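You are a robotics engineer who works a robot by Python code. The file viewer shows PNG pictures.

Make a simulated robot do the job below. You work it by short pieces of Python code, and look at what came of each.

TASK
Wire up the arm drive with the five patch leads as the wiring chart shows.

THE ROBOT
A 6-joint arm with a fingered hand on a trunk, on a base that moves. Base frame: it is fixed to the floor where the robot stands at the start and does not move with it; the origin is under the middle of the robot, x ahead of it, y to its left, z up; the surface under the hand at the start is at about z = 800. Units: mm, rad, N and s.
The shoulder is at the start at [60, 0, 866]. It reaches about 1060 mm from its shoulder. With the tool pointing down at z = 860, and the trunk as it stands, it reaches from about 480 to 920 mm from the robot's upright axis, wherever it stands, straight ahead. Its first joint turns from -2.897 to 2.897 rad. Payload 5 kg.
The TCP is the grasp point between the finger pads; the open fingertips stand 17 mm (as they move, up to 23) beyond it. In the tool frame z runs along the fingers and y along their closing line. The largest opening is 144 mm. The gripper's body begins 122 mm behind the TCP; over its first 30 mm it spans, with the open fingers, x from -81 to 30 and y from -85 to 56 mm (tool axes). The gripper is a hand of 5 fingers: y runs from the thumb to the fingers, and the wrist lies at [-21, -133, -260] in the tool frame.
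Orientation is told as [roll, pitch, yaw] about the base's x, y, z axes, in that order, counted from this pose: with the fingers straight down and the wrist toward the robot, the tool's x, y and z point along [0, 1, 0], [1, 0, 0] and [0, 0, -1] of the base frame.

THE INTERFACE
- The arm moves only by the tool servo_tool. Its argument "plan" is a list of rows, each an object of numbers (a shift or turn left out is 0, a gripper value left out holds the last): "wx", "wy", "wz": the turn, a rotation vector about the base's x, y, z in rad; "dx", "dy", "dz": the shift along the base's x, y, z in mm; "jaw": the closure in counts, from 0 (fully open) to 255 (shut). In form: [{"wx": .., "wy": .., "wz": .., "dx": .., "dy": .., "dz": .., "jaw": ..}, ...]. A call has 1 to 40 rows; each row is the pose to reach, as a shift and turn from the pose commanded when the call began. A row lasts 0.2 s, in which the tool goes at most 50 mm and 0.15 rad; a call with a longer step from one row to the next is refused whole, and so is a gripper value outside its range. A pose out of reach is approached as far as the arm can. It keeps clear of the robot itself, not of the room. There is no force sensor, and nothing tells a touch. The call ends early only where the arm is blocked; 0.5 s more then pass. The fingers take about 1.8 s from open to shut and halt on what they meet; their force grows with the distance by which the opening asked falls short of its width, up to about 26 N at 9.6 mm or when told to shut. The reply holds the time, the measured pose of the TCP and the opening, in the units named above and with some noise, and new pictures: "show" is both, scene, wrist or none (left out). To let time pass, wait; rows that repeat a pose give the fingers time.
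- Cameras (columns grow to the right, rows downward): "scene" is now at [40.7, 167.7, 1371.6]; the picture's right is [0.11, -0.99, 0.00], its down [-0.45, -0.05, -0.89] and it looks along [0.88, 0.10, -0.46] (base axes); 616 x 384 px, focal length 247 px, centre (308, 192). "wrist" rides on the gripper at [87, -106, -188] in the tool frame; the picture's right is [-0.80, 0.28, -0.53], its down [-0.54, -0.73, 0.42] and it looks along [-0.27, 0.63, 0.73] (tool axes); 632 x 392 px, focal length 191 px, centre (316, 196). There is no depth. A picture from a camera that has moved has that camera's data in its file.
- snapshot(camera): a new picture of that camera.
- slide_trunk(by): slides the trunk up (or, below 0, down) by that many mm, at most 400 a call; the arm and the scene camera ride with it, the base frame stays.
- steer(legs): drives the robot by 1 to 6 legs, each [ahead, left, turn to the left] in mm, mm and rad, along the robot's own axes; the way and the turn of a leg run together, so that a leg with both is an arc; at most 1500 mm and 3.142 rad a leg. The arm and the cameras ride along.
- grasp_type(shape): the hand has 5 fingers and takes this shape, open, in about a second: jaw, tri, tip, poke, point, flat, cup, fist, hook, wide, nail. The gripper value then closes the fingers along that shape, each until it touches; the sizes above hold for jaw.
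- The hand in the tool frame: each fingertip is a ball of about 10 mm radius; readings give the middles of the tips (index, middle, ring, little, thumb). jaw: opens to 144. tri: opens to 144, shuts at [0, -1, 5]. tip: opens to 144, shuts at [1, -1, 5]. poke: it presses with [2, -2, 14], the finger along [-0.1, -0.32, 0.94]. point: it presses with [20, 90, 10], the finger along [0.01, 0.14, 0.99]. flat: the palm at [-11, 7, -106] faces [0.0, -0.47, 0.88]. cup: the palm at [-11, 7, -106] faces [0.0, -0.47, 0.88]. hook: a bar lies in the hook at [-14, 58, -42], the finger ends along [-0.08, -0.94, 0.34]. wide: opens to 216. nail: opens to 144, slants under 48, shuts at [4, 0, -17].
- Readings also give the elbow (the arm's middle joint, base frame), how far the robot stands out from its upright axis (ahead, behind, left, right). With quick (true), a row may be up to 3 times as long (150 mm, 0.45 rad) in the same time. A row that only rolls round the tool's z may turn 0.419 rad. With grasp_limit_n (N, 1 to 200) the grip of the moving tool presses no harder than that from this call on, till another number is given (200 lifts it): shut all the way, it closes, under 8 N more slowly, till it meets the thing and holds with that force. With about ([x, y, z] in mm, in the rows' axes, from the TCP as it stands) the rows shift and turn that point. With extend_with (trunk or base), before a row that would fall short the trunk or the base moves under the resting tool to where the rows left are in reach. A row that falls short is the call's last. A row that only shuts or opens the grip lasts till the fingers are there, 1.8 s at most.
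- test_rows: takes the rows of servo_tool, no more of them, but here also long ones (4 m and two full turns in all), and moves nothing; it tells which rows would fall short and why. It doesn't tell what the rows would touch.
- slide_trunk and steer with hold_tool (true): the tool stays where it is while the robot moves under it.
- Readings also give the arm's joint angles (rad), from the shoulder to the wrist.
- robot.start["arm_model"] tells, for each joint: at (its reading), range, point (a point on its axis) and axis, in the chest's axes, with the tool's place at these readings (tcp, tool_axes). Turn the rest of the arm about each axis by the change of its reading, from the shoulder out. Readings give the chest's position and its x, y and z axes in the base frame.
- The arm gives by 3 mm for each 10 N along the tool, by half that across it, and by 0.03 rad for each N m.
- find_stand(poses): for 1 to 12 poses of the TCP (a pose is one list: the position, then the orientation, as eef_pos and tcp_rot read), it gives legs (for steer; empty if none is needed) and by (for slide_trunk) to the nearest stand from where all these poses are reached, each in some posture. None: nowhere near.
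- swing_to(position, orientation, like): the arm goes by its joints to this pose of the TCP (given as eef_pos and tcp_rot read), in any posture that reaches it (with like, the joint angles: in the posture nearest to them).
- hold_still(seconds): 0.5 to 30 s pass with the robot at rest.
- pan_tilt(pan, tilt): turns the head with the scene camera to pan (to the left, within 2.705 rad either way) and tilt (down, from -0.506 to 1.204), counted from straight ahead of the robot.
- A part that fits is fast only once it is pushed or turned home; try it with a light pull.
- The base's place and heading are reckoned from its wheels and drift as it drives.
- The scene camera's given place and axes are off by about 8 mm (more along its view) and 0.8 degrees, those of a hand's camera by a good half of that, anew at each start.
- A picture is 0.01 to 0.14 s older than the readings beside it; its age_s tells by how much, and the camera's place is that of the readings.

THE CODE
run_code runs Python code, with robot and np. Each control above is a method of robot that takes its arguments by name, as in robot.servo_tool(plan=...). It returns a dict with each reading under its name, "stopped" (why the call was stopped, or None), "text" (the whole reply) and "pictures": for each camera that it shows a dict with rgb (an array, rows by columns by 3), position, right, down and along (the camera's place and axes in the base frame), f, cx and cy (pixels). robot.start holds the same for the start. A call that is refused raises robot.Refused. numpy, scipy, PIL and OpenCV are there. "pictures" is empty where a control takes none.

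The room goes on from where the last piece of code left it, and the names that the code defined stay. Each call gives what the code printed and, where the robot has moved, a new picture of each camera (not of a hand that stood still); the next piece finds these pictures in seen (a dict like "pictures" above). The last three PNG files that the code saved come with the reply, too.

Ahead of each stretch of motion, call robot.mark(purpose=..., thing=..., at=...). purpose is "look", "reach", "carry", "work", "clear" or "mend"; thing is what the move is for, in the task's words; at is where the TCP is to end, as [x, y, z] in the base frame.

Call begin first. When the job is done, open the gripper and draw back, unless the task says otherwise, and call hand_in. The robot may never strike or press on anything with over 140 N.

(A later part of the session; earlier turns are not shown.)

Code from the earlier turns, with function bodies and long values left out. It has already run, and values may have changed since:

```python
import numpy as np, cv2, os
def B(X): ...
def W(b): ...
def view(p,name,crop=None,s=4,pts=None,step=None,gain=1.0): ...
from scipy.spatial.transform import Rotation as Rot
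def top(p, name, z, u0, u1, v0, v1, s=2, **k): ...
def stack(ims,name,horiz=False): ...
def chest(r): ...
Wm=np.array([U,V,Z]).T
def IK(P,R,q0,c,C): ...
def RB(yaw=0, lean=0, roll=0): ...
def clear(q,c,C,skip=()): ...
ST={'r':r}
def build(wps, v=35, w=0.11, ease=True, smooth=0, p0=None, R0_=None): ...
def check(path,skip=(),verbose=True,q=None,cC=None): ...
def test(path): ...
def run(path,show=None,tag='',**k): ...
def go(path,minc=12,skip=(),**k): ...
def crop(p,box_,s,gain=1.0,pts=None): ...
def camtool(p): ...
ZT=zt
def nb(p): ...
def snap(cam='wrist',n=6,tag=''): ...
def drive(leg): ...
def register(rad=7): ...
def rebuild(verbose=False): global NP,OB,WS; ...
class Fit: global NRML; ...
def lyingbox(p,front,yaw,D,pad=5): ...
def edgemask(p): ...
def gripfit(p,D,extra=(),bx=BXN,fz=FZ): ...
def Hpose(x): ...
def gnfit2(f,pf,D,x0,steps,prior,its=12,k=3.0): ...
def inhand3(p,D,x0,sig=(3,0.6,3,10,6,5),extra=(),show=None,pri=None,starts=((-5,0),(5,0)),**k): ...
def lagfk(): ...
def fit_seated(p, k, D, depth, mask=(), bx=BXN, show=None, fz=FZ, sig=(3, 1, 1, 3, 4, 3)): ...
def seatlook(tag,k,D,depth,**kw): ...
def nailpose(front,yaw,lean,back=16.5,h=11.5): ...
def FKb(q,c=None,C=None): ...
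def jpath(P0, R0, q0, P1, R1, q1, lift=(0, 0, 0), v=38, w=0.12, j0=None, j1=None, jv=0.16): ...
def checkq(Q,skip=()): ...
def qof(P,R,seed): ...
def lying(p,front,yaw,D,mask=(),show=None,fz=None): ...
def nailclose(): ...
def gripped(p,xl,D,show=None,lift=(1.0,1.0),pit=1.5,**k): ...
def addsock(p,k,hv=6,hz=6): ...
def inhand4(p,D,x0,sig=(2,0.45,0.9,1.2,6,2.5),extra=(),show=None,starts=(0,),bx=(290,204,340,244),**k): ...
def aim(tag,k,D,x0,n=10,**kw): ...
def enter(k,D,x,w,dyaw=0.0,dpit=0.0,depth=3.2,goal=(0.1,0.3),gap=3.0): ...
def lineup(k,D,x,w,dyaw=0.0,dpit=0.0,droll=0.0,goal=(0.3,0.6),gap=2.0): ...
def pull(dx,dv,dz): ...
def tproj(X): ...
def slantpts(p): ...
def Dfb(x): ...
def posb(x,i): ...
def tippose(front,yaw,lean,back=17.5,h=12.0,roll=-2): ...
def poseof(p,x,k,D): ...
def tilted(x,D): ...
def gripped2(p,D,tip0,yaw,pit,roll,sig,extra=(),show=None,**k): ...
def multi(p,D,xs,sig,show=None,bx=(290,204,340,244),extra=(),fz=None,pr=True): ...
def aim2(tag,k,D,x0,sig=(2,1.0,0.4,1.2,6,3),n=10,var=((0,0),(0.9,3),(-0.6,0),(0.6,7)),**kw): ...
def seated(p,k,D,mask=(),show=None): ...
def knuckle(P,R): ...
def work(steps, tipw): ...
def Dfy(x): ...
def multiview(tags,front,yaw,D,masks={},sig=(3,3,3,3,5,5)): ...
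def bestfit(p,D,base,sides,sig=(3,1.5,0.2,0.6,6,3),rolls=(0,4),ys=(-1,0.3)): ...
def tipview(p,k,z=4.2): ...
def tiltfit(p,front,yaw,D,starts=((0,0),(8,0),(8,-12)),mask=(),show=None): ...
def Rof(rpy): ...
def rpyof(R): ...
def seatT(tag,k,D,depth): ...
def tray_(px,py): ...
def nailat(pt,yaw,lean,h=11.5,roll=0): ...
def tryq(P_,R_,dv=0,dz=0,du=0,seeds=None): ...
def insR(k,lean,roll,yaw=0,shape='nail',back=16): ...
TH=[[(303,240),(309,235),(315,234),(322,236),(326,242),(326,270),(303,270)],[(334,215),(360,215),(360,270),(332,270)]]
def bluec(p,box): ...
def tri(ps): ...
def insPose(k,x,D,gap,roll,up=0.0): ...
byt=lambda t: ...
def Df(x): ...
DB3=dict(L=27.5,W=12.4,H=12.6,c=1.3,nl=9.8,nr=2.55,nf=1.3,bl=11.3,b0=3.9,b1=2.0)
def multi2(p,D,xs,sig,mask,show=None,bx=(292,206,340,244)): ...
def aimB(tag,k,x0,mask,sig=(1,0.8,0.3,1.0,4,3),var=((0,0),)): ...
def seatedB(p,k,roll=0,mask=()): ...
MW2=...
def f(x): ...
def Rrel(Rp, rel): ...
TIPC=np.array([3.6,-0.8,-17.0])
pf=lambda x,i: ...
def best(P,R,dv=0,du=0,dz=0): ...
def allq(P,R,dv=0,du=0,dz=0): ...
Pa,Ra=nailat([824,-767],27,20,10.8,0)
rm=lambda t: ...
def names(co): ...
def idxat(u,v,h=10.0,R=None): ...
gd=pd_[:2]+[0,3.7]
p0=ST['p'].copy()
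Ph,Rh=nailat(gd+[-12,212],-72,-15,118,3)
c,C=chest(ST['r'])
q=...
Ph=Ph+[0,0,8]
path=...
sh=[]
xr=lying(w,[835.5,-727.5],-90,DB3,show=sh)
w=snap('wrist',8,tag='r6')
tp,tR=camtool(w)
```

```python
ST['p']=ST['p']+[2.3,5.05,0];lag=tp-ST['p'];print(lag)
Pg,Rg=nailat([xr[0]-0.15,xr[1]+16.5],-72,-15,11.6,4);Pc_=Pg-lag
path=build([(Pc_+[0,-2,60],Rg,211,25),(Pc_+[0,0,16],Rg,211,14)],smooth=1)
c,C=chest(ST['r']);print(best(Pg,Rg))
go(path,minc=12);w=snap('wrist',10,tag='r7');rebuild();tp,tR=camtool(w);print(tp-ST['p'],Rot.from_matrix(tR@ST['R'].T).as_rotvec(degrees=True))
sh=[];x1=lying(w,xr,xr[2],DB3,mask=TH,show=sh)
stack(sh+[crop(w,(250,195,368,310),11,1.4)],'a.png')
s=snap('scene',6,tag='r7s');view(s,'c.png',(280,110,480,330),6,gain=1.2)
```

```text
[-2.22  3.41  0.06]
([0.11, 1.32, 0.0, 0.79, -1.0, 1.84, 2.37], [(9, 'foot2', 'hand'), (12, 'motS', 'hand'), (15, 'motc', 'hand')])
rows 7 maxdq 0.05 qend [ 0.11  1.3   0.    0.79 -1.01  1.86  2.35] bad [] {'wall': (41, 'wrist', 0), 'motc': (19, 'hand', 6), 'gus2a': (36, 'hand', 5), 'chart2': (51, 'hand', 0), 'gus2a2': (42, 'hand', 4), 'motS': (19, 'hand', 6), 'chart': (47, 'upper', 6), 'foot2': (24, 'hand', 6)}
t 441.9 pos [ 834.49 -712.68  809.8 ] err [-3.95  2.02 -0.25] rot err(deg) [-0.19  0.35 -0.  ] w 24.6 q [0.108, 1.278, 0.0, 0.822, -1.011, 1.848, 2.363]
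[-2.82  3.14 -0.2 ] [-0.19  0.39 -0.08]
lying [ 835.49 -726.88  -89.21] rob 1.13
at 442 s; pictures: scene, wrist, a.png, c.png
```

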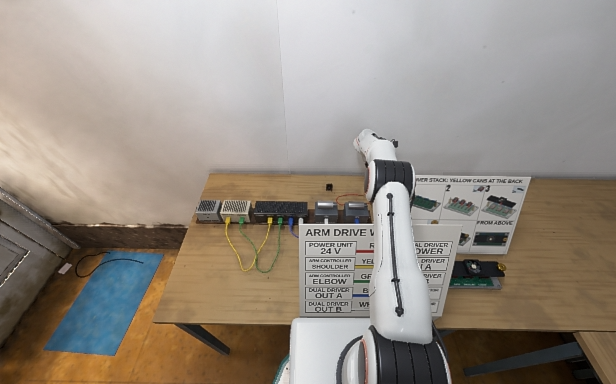

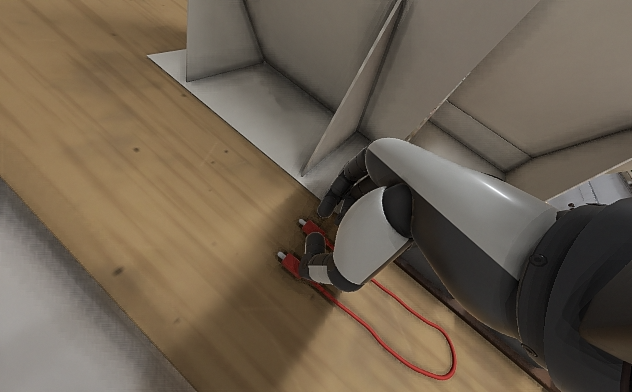

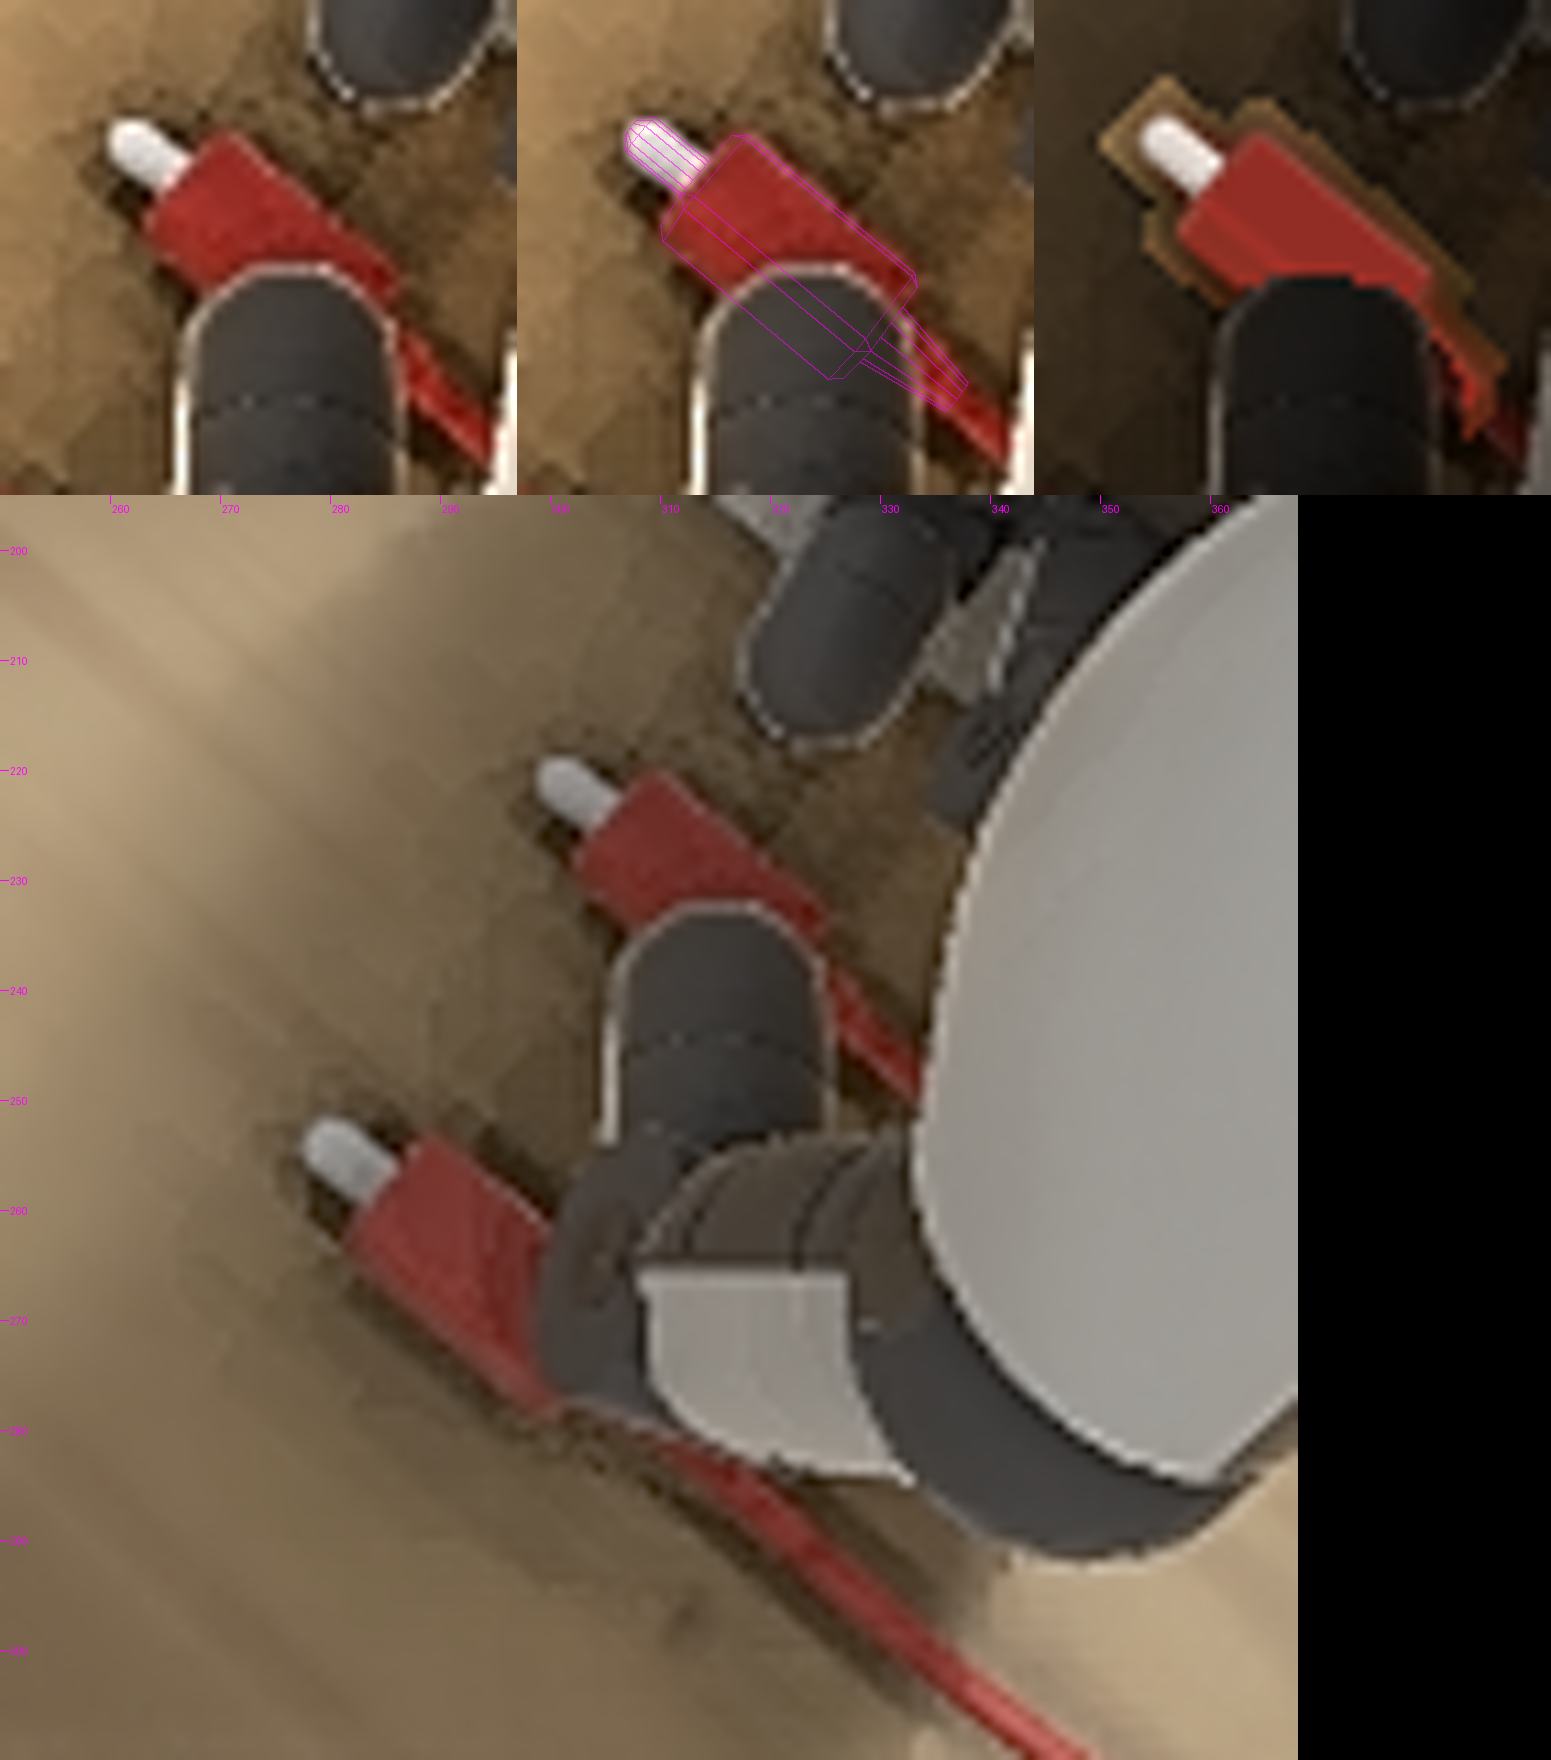

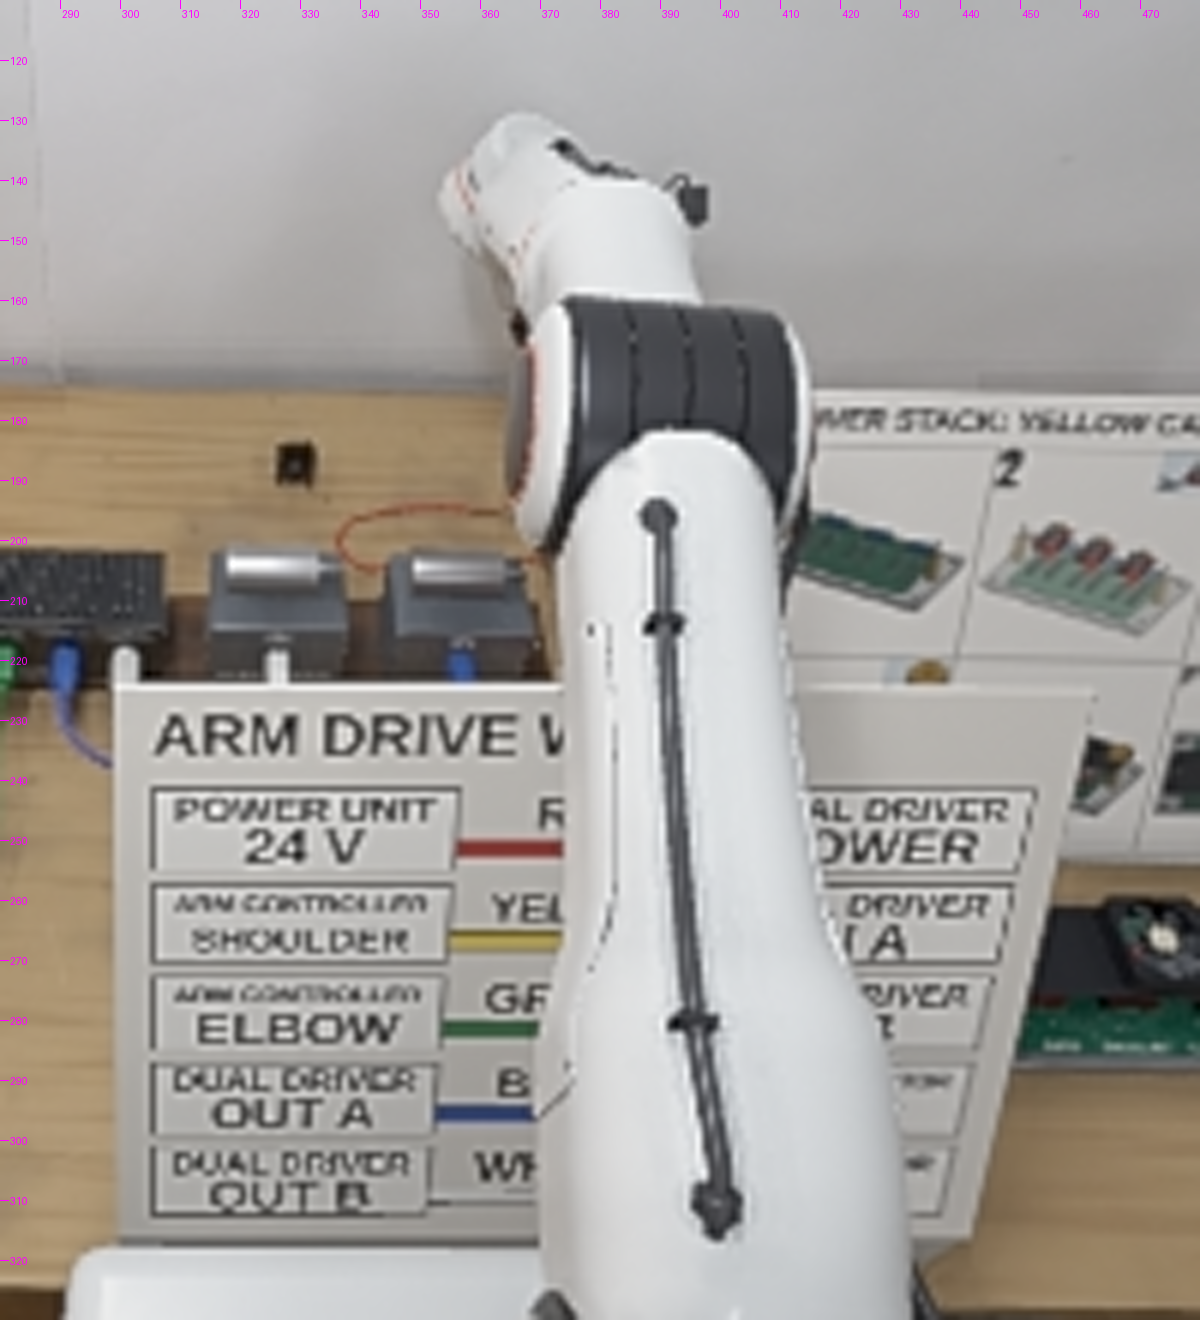

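```python
Pg,Rg=nailat([x1[0]-0.2,x1[1]+16.5],-73,-15,11.6,4);Pc_=Pg-np.array([-2.6,3.1,1.3])
path=build([(Pc_+[0,0,6],Rg,211,6),(Pc_,Rg,211,3.5)],ease=False);go(path,minc=6)
w=snap('wrist',10,tag='r8');rebuild();tp,tR=camtool(w);ft=np.array(ST['r']['fingertips']);print(tp-ST['p'],ft[0],ft[4],'h idx,thumb',(tp+tR@ft[0])[2]-ZT,(tp+tR@ft[4])[2]-ZT)
stack([crop(byt('r7'),(270,195,368,295),10,1.4),crop(w,(270,195,368,295),10,1.4)],'a.png',True)
```

```text
rows 4 maxdq 0.05 qend [ 0.11  1.34  0.    0.74 -1.01  1.87  2.36] bad [] {'motS': (15, 'hand', 1), 'foot2': (10, 'hand', 3), 'motc': (19, 'hand', 0), 'gus2a': (36, 'hand', 0), 'chart': (32, 'upper', 3), 'wall': (40, 'wrist', 2), 'gus2a2': (43, 'hand', 0)}
t 443.2 pos [ 835.62 -711.68  797.  ] err [-2.93  2.55  4.19] rot err(deg) [-0.11 -0.46  0.01] w 24.9 q [0.11, 1.309, 0.0, 0.796, -0.993, 1.831, 2.388]
[-0.9   3.54  3.91] [  4.4  22.4 -16. ] [  2.9 -23.7 -18.2] h idx,thumb 11.628554779611704 16.960440058139852
at 443 s; pictures: scene, wrist, a.png
```

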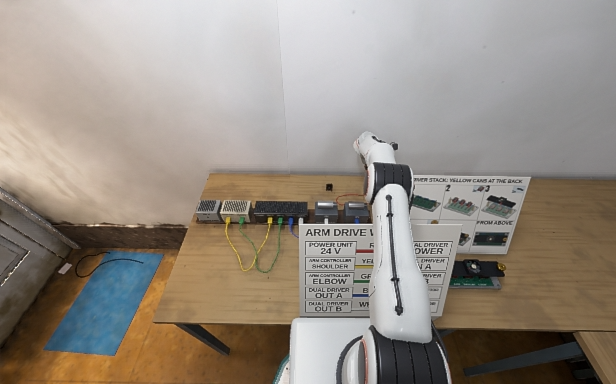

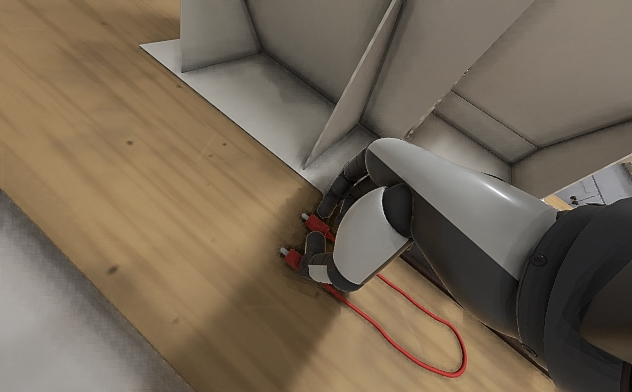

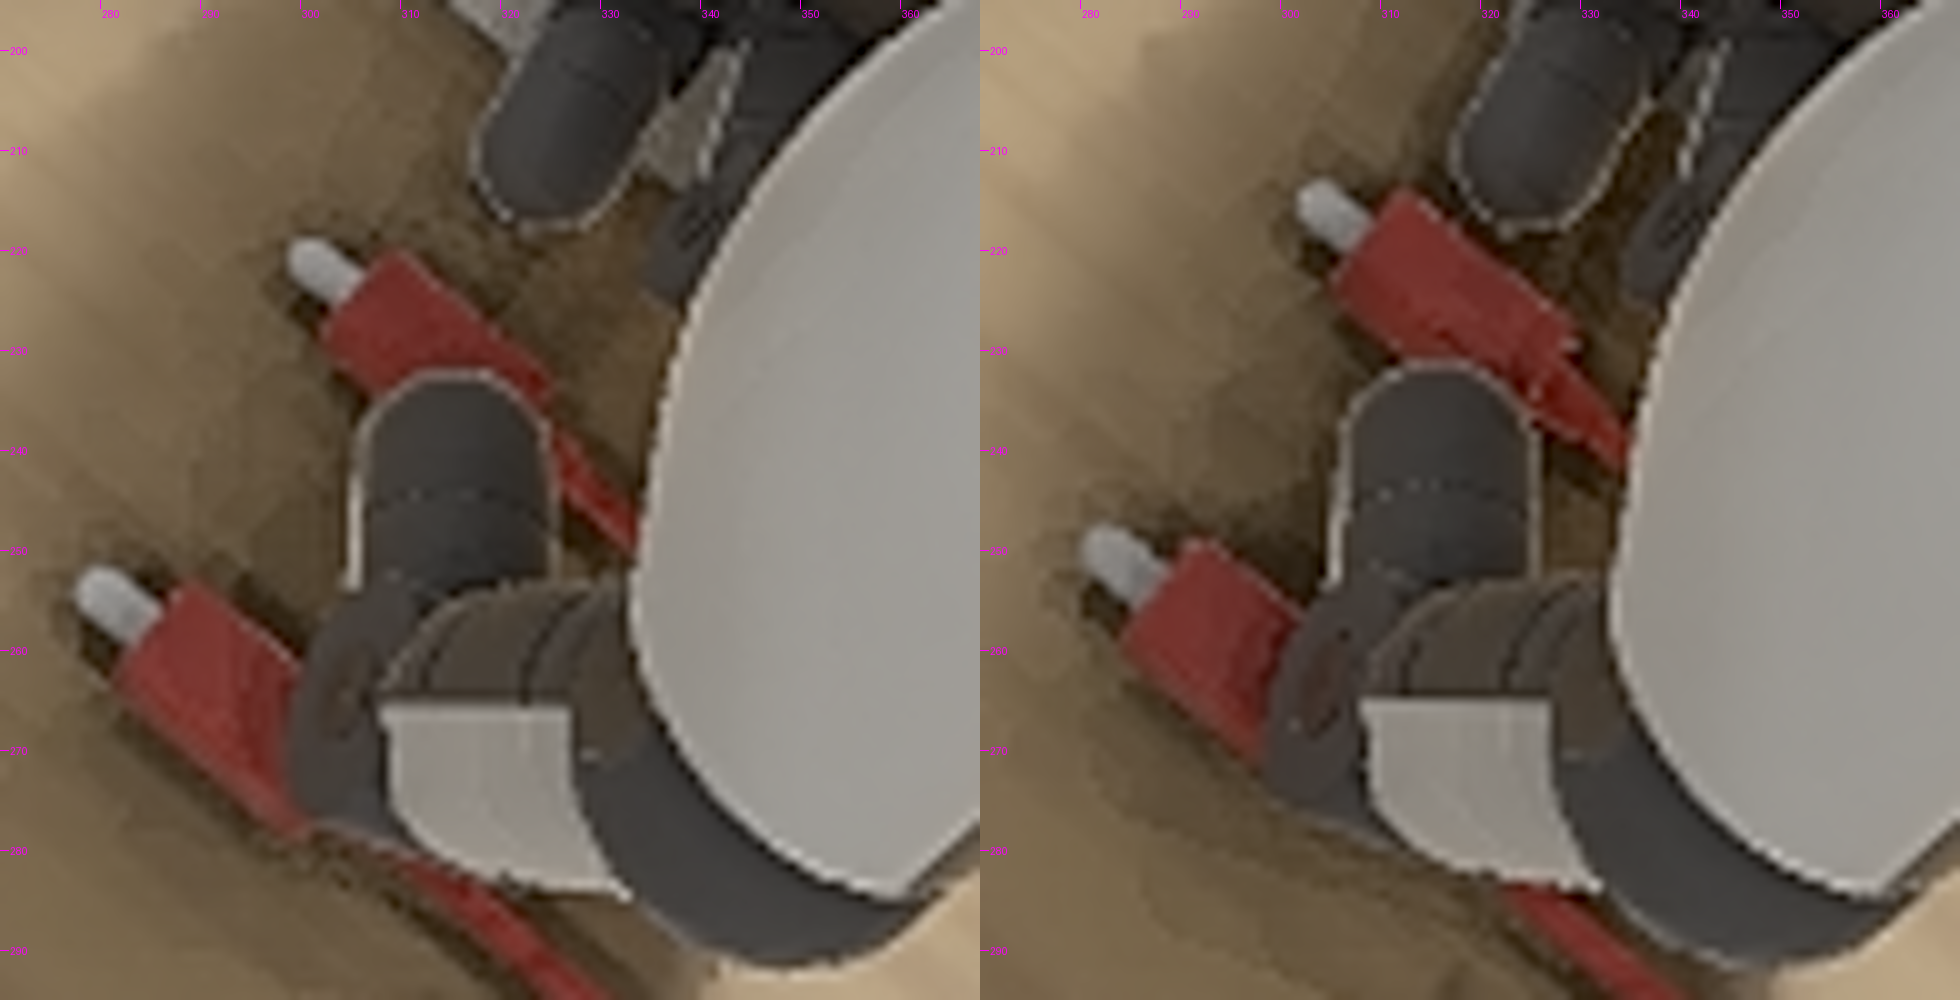

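```python
robot.mark(purpose='mend',thing='red plug, turned clear of its twin',at=W(ST['p']).tolist())
p=ST['p']+[-1.0,-0.3,1.6];run([(p,Rg,211),(p,Rg,255)],grasp_limit_n=5)
w=snap('wrist',10,tag='r9');rebuild();tp,tR=camtool(w);ft=np.array(ST['r']['fingertips']);print(tp-ST['p'],ft[0],ft[4],'h idx,thumb',(tp+tR@ft[0])[2]-ZT,(tp+tR@ft[4])[2]-ZT)
stack([crop(byt('r8'),(270,195,368,295),10,1.4),crop(w,(270,195,368,295),10,1.4)],'a.png',True)
for yaw in (-60,-52,-45):
    P,R=nailat([831,-712],yaw,-15,11.2,0);r_=best(P,R);print(yaw,r_)
```

```text
t 444.9 pos [ 833.01 -712.47  795.8 ] err [-4.55  2.07  1.39] rot err(deg) [-0.13  0.01  0.19] w 9.4 q [0.112, 1.311, 0.0, 0.796, -0.998, 1.838, 2.382]
[-1.7   3.21  1.15] [  4.4  13.7 -15.8] [  2.8 -16.7 -18.3] h idx,thumb 11.07381564001355 15.19848532242952
-60 ([0.08, 1.26, 0.0, 0.92, -1.07, 1.73, 2.31], [(7, 'foot2', 'hand'), (20, 'motS', 'hand'), (20, 'motc', 'hand')])
-52 ([0.07, 1.19, 0.0, 1.06, -1.07, 1.58, 2.33], [(6, 'foot2', 'hand'), (21, 'gus2a', 'hand'), (27, 'motS', 'hand')])
-45 ([0.06, 1.14, 0.0, 1.17, -1.09, 1.46, 2.33], [(6, 'foot2', 'hand'), (17, 'gus2a', 'hand'), (28, 'motc', 'hand')])
at 445 s; pictures: scene, wrist, a.png
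```

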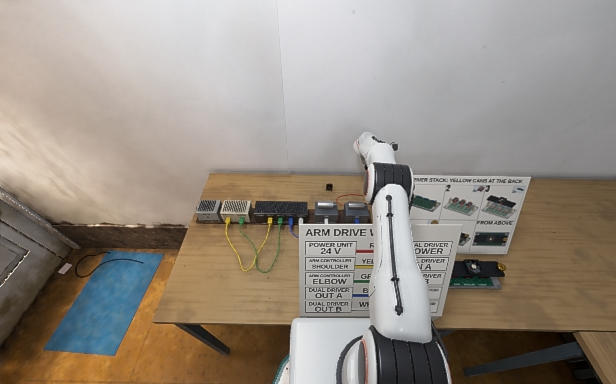

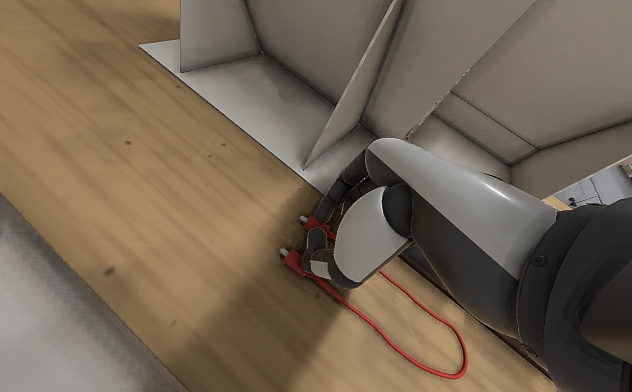

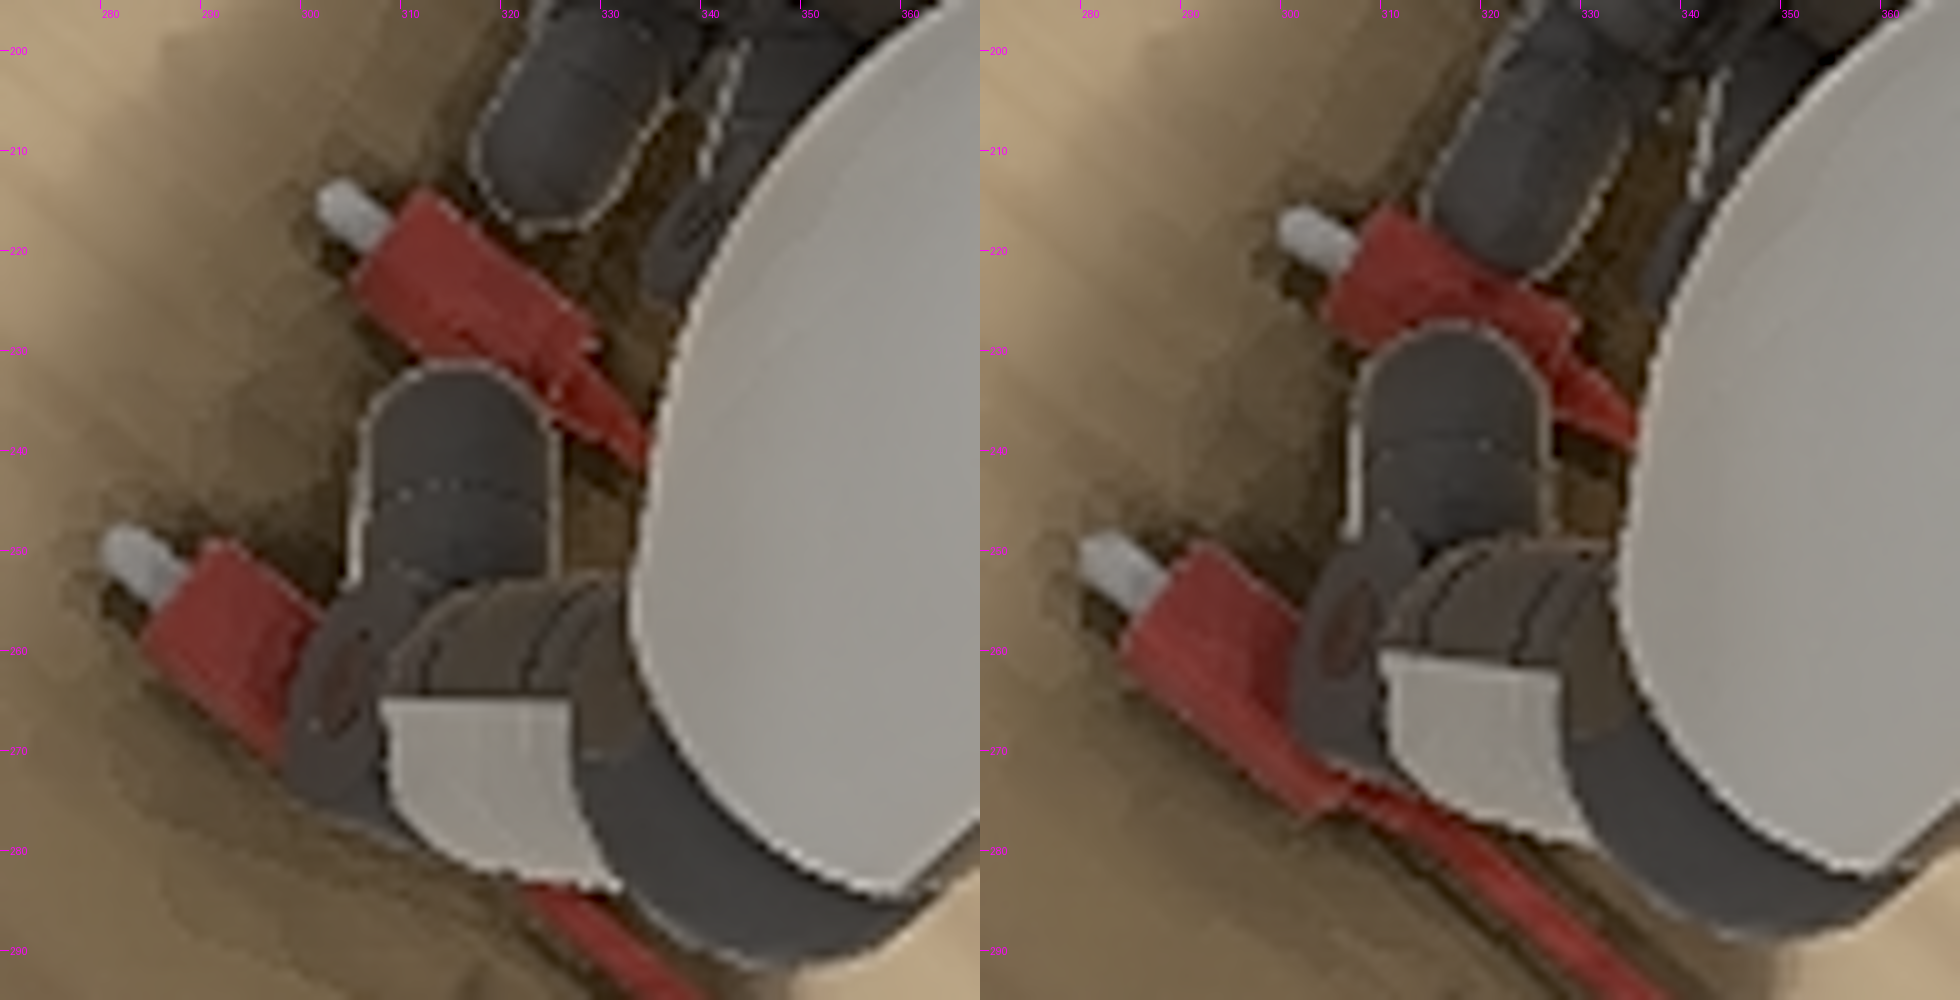

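```python
lag=np.array([-1.9,3.2,1.15]);cen=tp+tR@TIPC;print(cen-[0,0,ZT])
P1,R1=nailat(cen[:2]+[-4,-1],-52,-15,13.0,2.5);P2,R2=nailat(cen[:2]+[-4,-1],-52,-15,10.9,-0.5)
path=build([(P1-lag,R1,255,5)],w=0.085,ease=False)
path+=[(P1-lag,R1,220),((P1+P2)/2-lag,RB(-52,-15,1),220),(P2-lag,R2,220)]
go(path,minc=4)
w=snap('wrist',10,tag='r10');rebuild();tp,tR=camtool(w);ft=np.array(ST['r']['fingertips']);print(tp-ST['p'],ft[0],ft[4],'h idx,thumb',(tp+tR@ft[0])[2]-ZT,(tp+tR@ft[4])[2]-ZT)
cen=tp+tR@TIPC;sh=[];x1=lying(w,cen[:2]+16*np.array([np.cos(-1.1),np.sin(-1.1)]),-63,DB3,mask=TH,show=sh);print(cen)
stack(sh+[crop(w,(250,195,368,310),11,1.4)],'a.png')
```

```text
[ 835.18 -710.56   13.04]
rows 8 maxdq 0.07 qend [ 0.07  1.21  0.    1.03 -1.09  1.6   2.31] bad [] {'foot2': (5, 'hand', 7), 'motS': (17, 'hand', 0), 'motc': (20, 'hand', 0), 'gus2a': (17, 'hand', 4), 'gus2a2': (29, 'hand', 4), 'chart': (46, 'upper', 0), 'wall': (44, 'cam', 7)}
t 447.8 pos [ 827.21 -712.48  793.5 ] err [-5.69  3.59  1.21] rot err(deg) [-0.14 -0.31  0.29] w 19.7 q [0.068, 1.182, 0.0, 1.084, -1.08, 1.569, 2.337]
[-2.84  4.12  1.23] [  3.3  19.7 -15.7] [  3.9 -21.4 -17.9] h idx,thumb 9.7593227609309 11.807406949222013
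lying [ 836.63 -725.37  -65.43] rob 1.67
[ 830.14 -710.6   810.86]
at 448 s; pictures: scene, wrist, a.png
```

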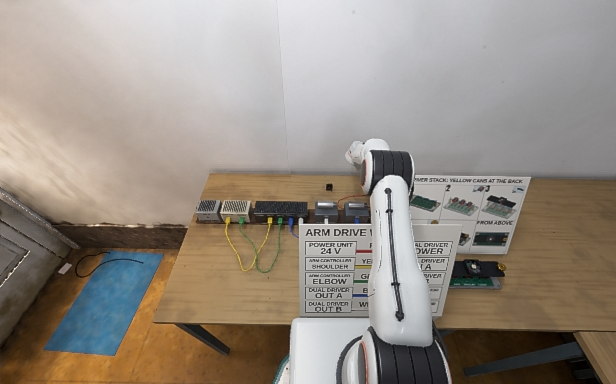

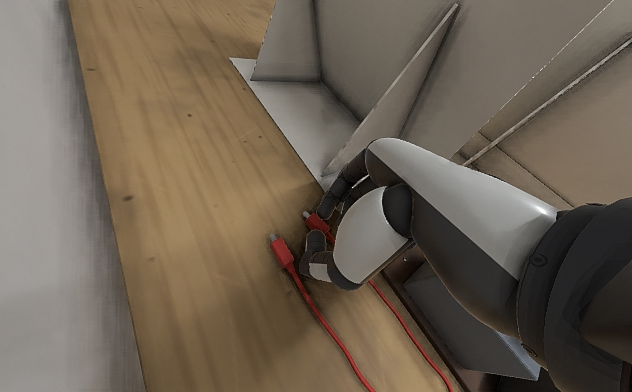

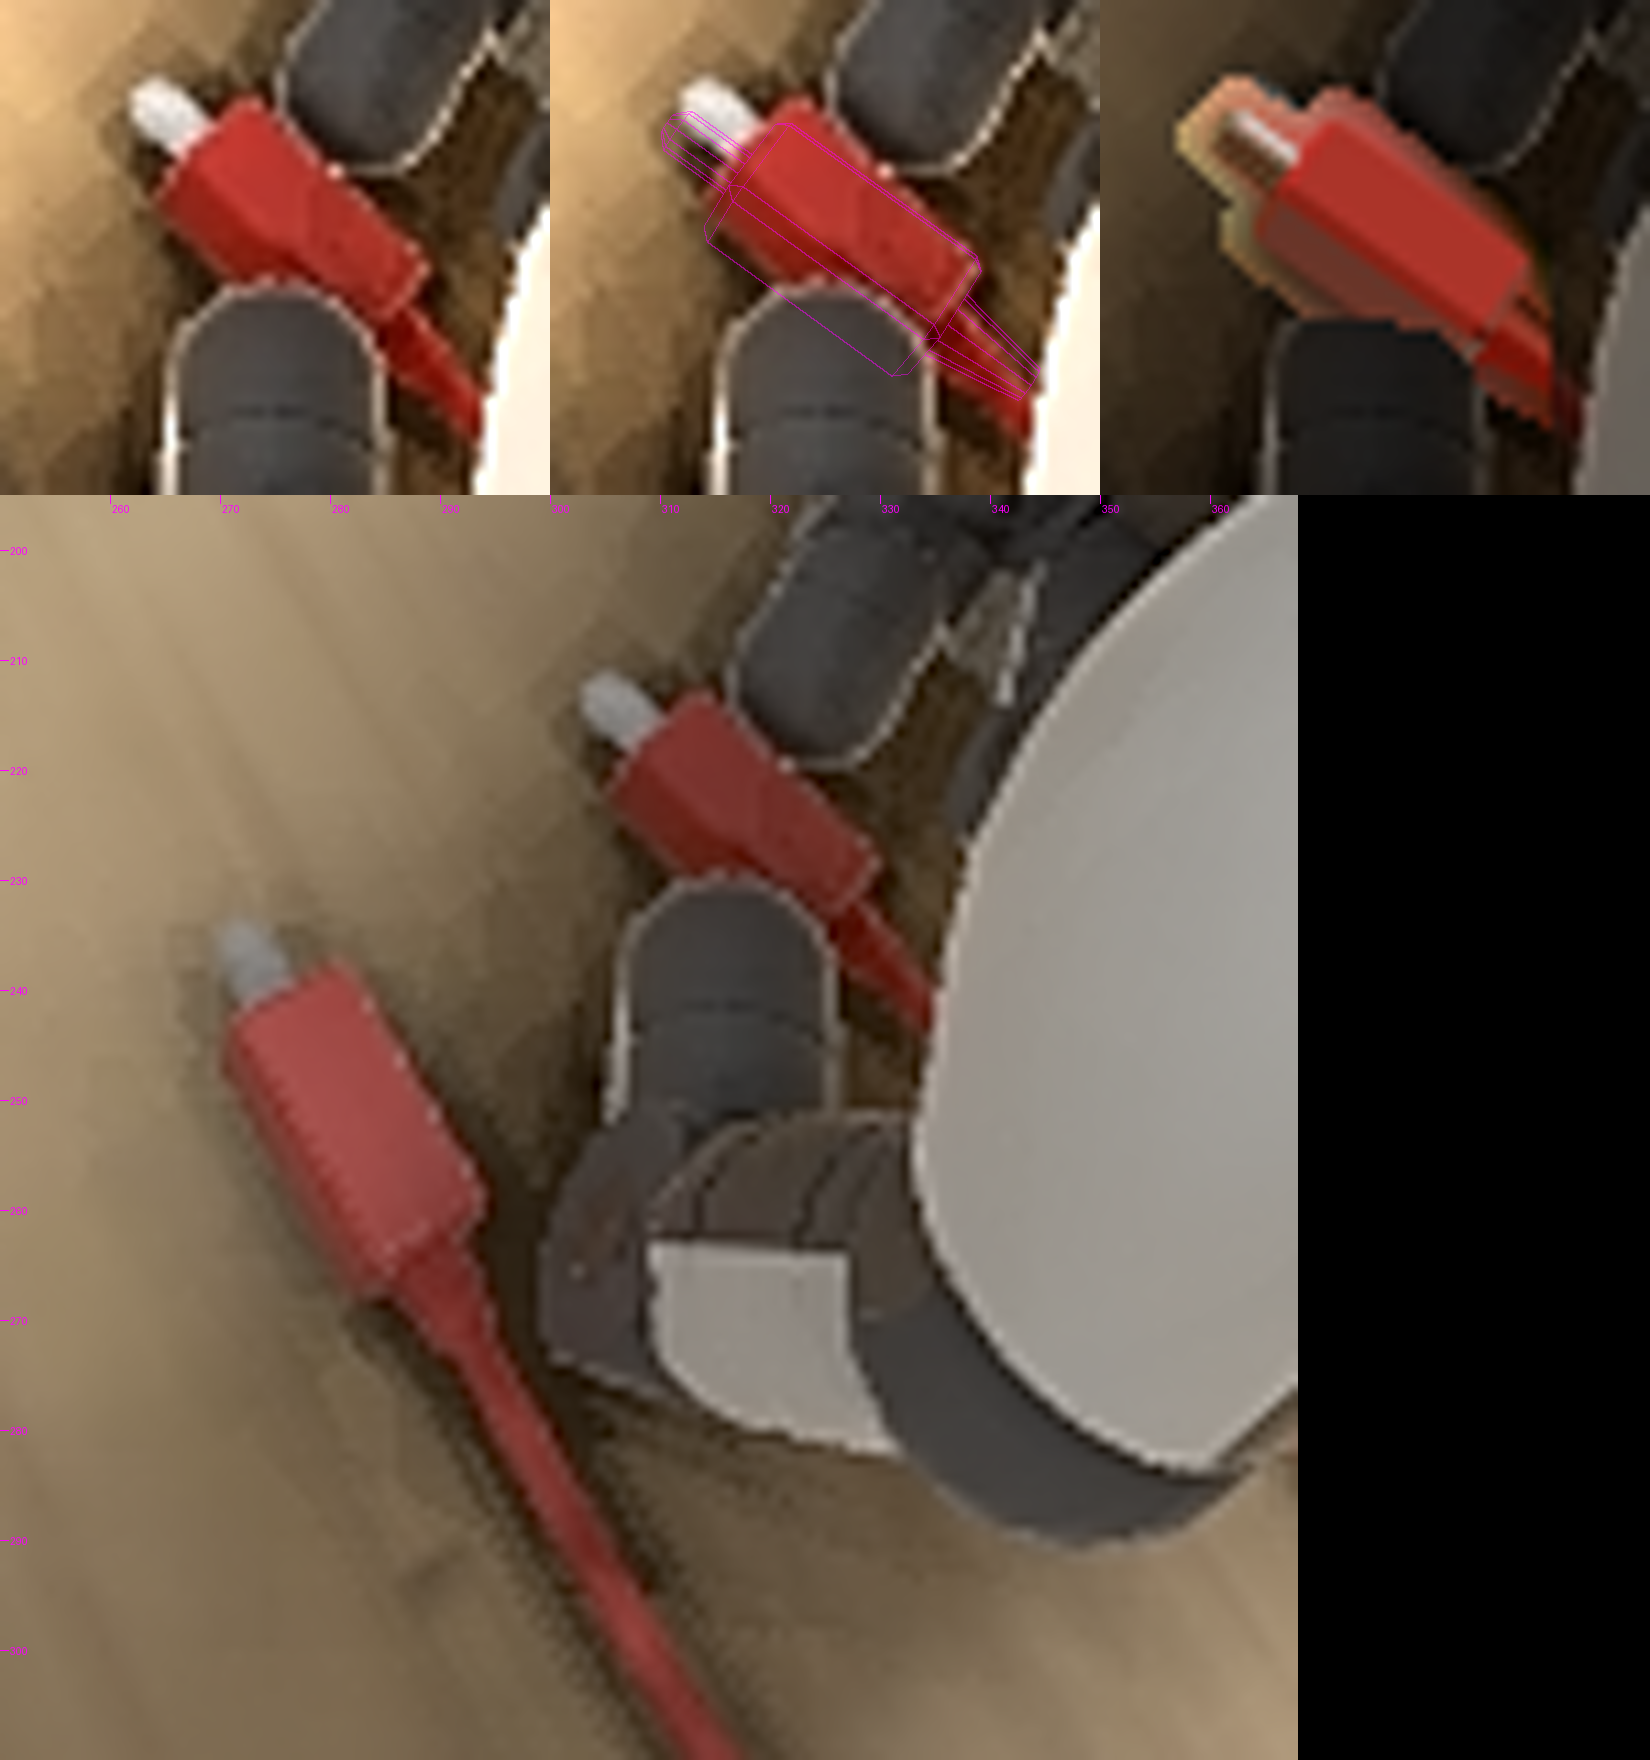

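```python
robot.mark(purpose='reach',thing='red lead, first plug',at=W(ST['p']).tolist())
p=ST['p']+[-0.3,0.8,0.0];run([(p,ST['R'],255)],grasp_limit_n=6);run([(p,ST['R'],255)]*2,grasp_limit_n=200)
w=snap('wrist',10,tag='r11');rebuild();sh=[];tp,tR=camtool(w);ft=np.array(ST['r']['fingertips']);print(tp-ST['p'],ft[0],ft[4],'h idx,thumb',(tp+tR@ft[0])[2]-ZT,(tp+tR@ft[4])[2]-ZT)
out=multi2(w,DB3,[(7,0,-12.5,-15,0,0),(7,0,-12.5,-15,8,0)],(2,1,0.6,2,5,5),MW2,sh);x=out[0][1]
stack(sh+[crop(w,(262,195,368,265),15,1.4)],'a.png')
```

```text
t 448.5 pos [ 826.64 -712.34  793.2 ] err [-5.96  2.93  0.91] rot err(deg) [-0.25 -0.25  0.29] w 13.9 q [0.066, 1.182, 0.0, 1.084, -1.08, 1.569, 2.337]
t 449.4 pos [ 827.7 -713.4  794.6] err [-4.89  1.87  2.31] rot err(deg) [-0.25 -0.25  0.29] w 9.3 q [0.066, 1.182, 0.0, 1.086, -1.08, 1.569, 2.339]
[-2.95  3.69  0.5 ] [  5.5  14.4 -16.3] [  3.1 -15.  -18.2] h idx,thumb 10.164767216841142 11.18818160657895
[  7.4    0.47 -13.23 -13.81   3.03   0.37] rob 0.944 tip [29.51  1.67 -7.8 ]
[  7.41   0.47 -13.22 -14.06   3.23   0.75] rob 0.944 tip [29.49  1.75 -7.69]
at 449 s; pictures: scene, wrist, a.png
```

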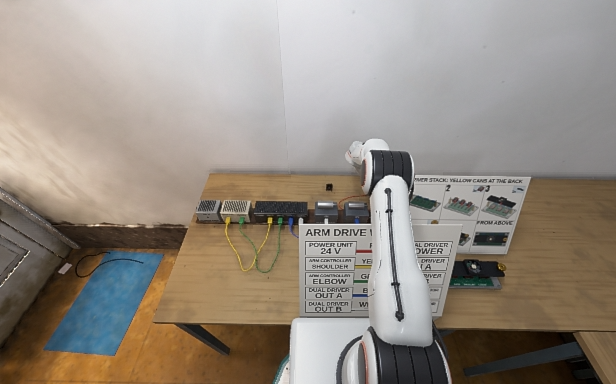

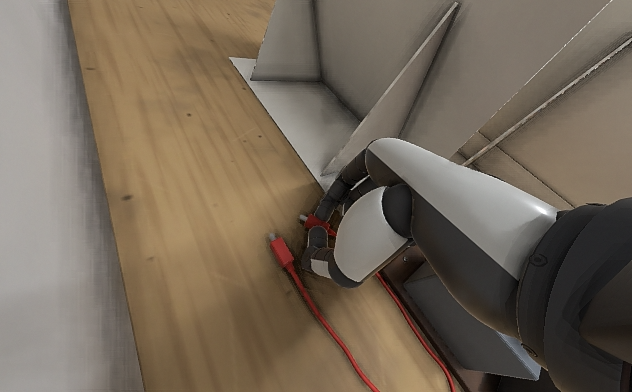

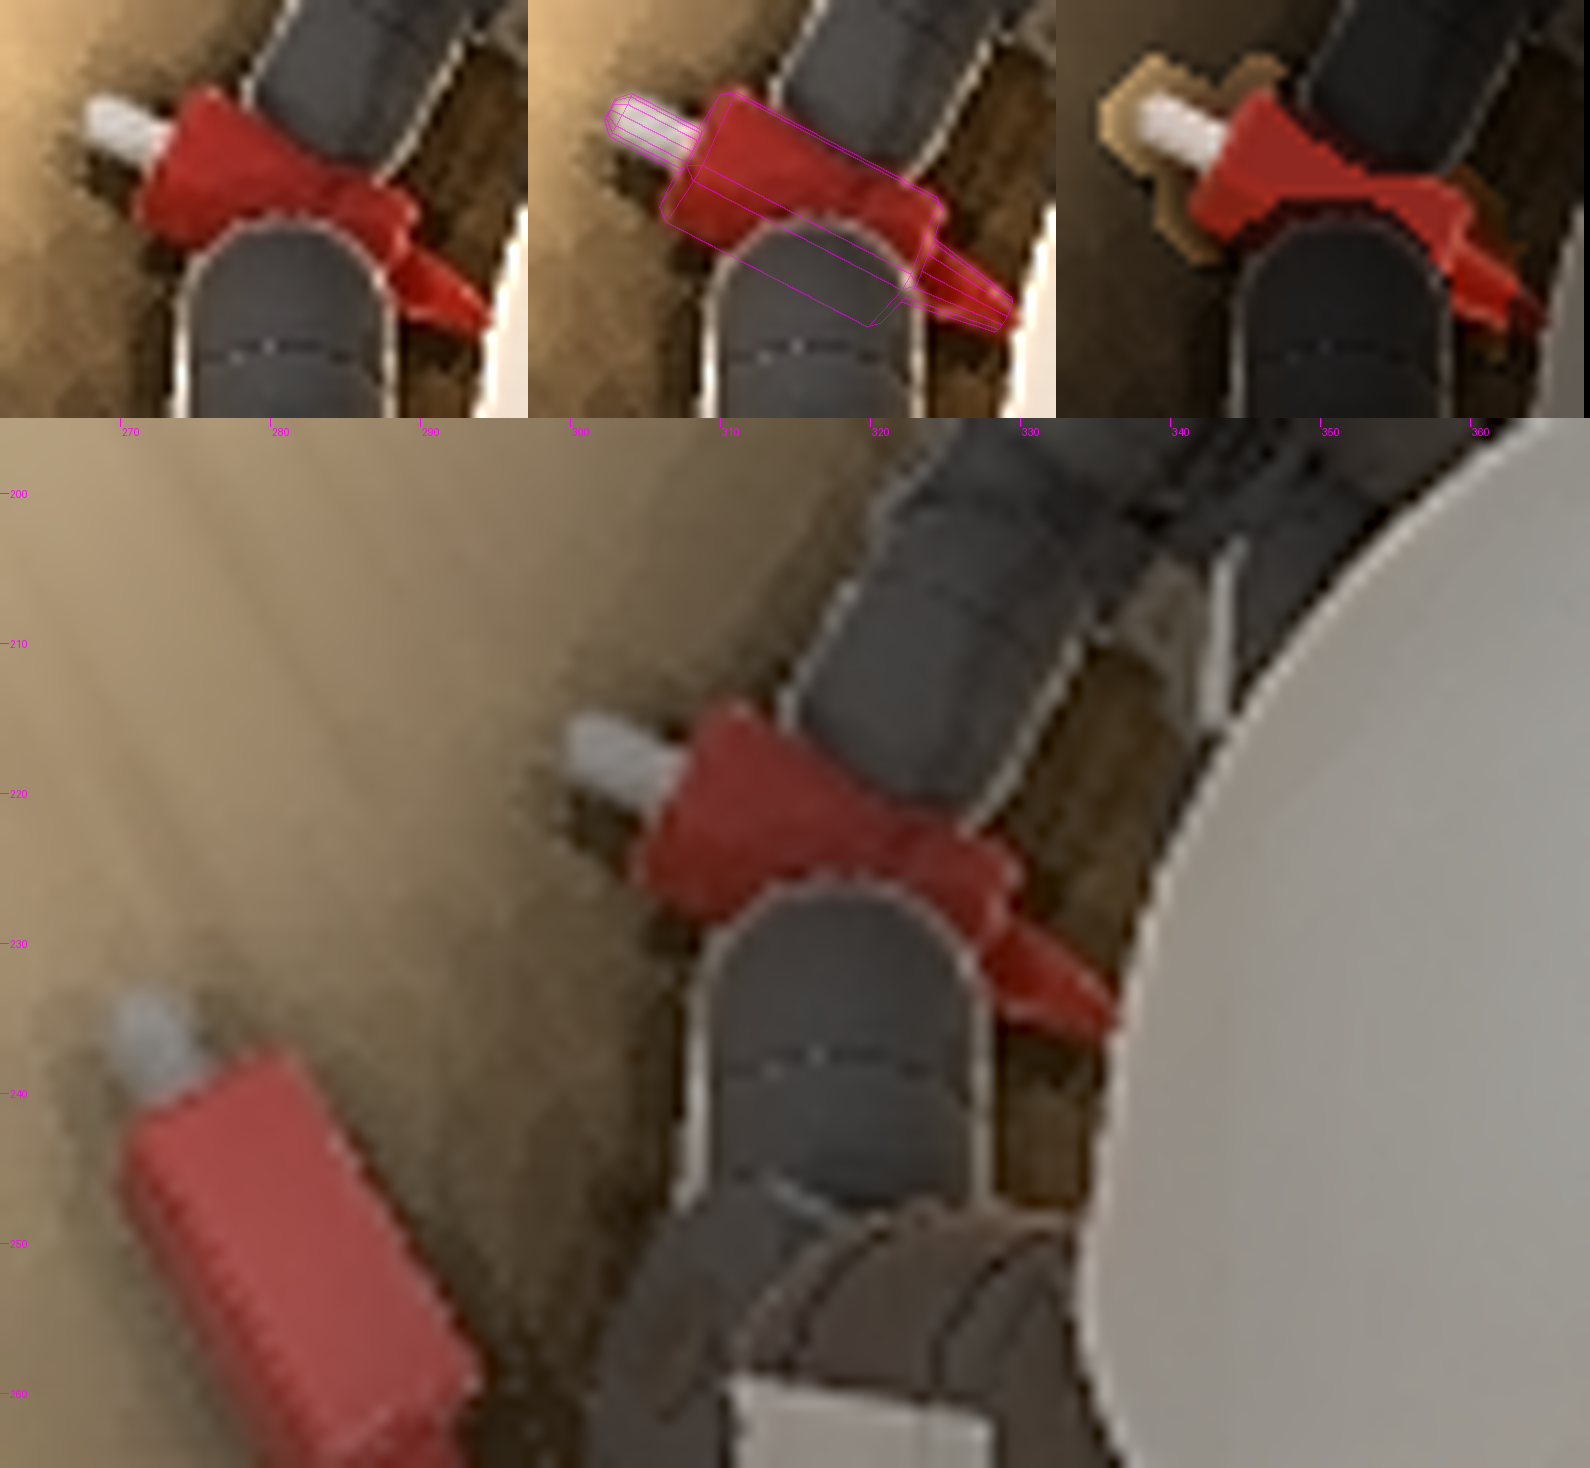

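```python
xc=x.copy();p0=ST['p'].copy();R0=ST['R'].copy()
path=build([(p0+[0,0,24],R0,255,8),(np.array([845,-706,930.]),RB(-50,-15,0),255,25),(np.array([858,-690,1130.]),RB(-42,-15,0),255,34),(np.array([852,-680,1230.]),RB(-36,-15,0),255,22),(np.array([835,-665,1345.]),RB(-28,-15,0),255,22)],smooth=1)
check(path);print(test(path)[:200])
q=np.array(ST['r']['joint angles']);c,C=chest(ST['r'])
for p,R,j in path[::3]+[path[-1]]:
    q,e=IK(W(p),Wm@R,q,c,C);print(np.round(p),np.round(q,2),clear(q,c,C)[:3])
```

```text
rows 25 maxdq 0.08 qend [-0.02  0.64  0.    0.64 -1.69  2.47  0.98] bad [] {'foot2': (9, 'hand', 0), 'gus2a': (21, 'hand', 0), 'motS': (29, 'hand', 0), 'motc': (28, 'hand', 3), 'gus2a2': (32, 'hand', 0), 'wall': (31, 'cam', 12), 'chart2': (16, 'hand', 9)}
every row is in reach
fingertips at the last pose, as now bent (base frame): [[1063.0, 103.0, 1362.0], [1025.0, 111.0, 1420.0], [1000.0, 108.0, 1424.0], [983.0, 103.0, 1426.0], [1052.0, 130.0, 1364.0]
[ 833. -715.  796.] [ 0.07  1.2   0.    1.04 -1.09  1.6   2.31] [(9, 'foot2', 'hand'), (21, 'gus2a', 'hand'), (29, 'motS', 'hand')]
[ 834. -714.  827.] [ 0.07  1.14  0.    1.07 -1.1   1.64  2.27] [(27, 'gus2a', 'hand'), (28, 'motc', 'hand'), (34, 'gus2a2', 'hand')]
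[ 841. -709.  897.] [ 0.06  1.02  0.    1.09 -1.13  1.72  2.18] [(38, 'wall', 'cam'), (44, 'chart2', 'hand'), (50, 'gus2a', 'hand')]
[ 849. -702.  985.] [ 0.04  0.9   0.    1.09 -1.19  1.84  2.02] [(16, 'chart2', 'hand'), (34, 'wall', 'cam'), (84, 'gus2a', 'hand')]
[ 855. -694. 1086.] [ 0.03  0.79  0.    1.02 -1.28  2.    1.8 ] [(31, 'wall', 'cam'), (61, 'chart2', 'hand'), (133, 'plat', 'upper')]
[ 856. -686. 1166.] [ 0.02  0.73  0.    0.93 -1.38  2.13  1.59] [(35, 'wall', 'cam'), (130, 'chart2', 'hand'), (135, 'plat', 'upper')]
[ 851. -680. 1231.] [ 0.01  0.68  0.    0.85 -1.47  2.24  1.4 ] [(44, 'wall', 'cam'), (136, 'plat', 'upper'), (191, 'chart2', 'hand')]
[ 842. -671. 1295.] [-0.01  0.64  0.    0.76 -1.57  2.35  1.19] [(59, 'wall', 'cam'), (137, 'plat', 'upper'), (207, 'chart', 'upper')]
[ 835. -665. 1345.] [-0.02  0.64  0.    0.64 -1.69  2.47  0.98] [(72, 'wall', 'cam'), (137, 'plat', 'upper'), (207, 'chart', 'upper')]
[ 835. -665. 1345.] [-0.02  0.64  0.    0.64 -1.69  2.47  0.98] [(72, 'wall', 'cam'), (137, 'plat', 'upper'), (207, 'chart', 'upper')]
at 449 s; pictures: scene, wrist
```

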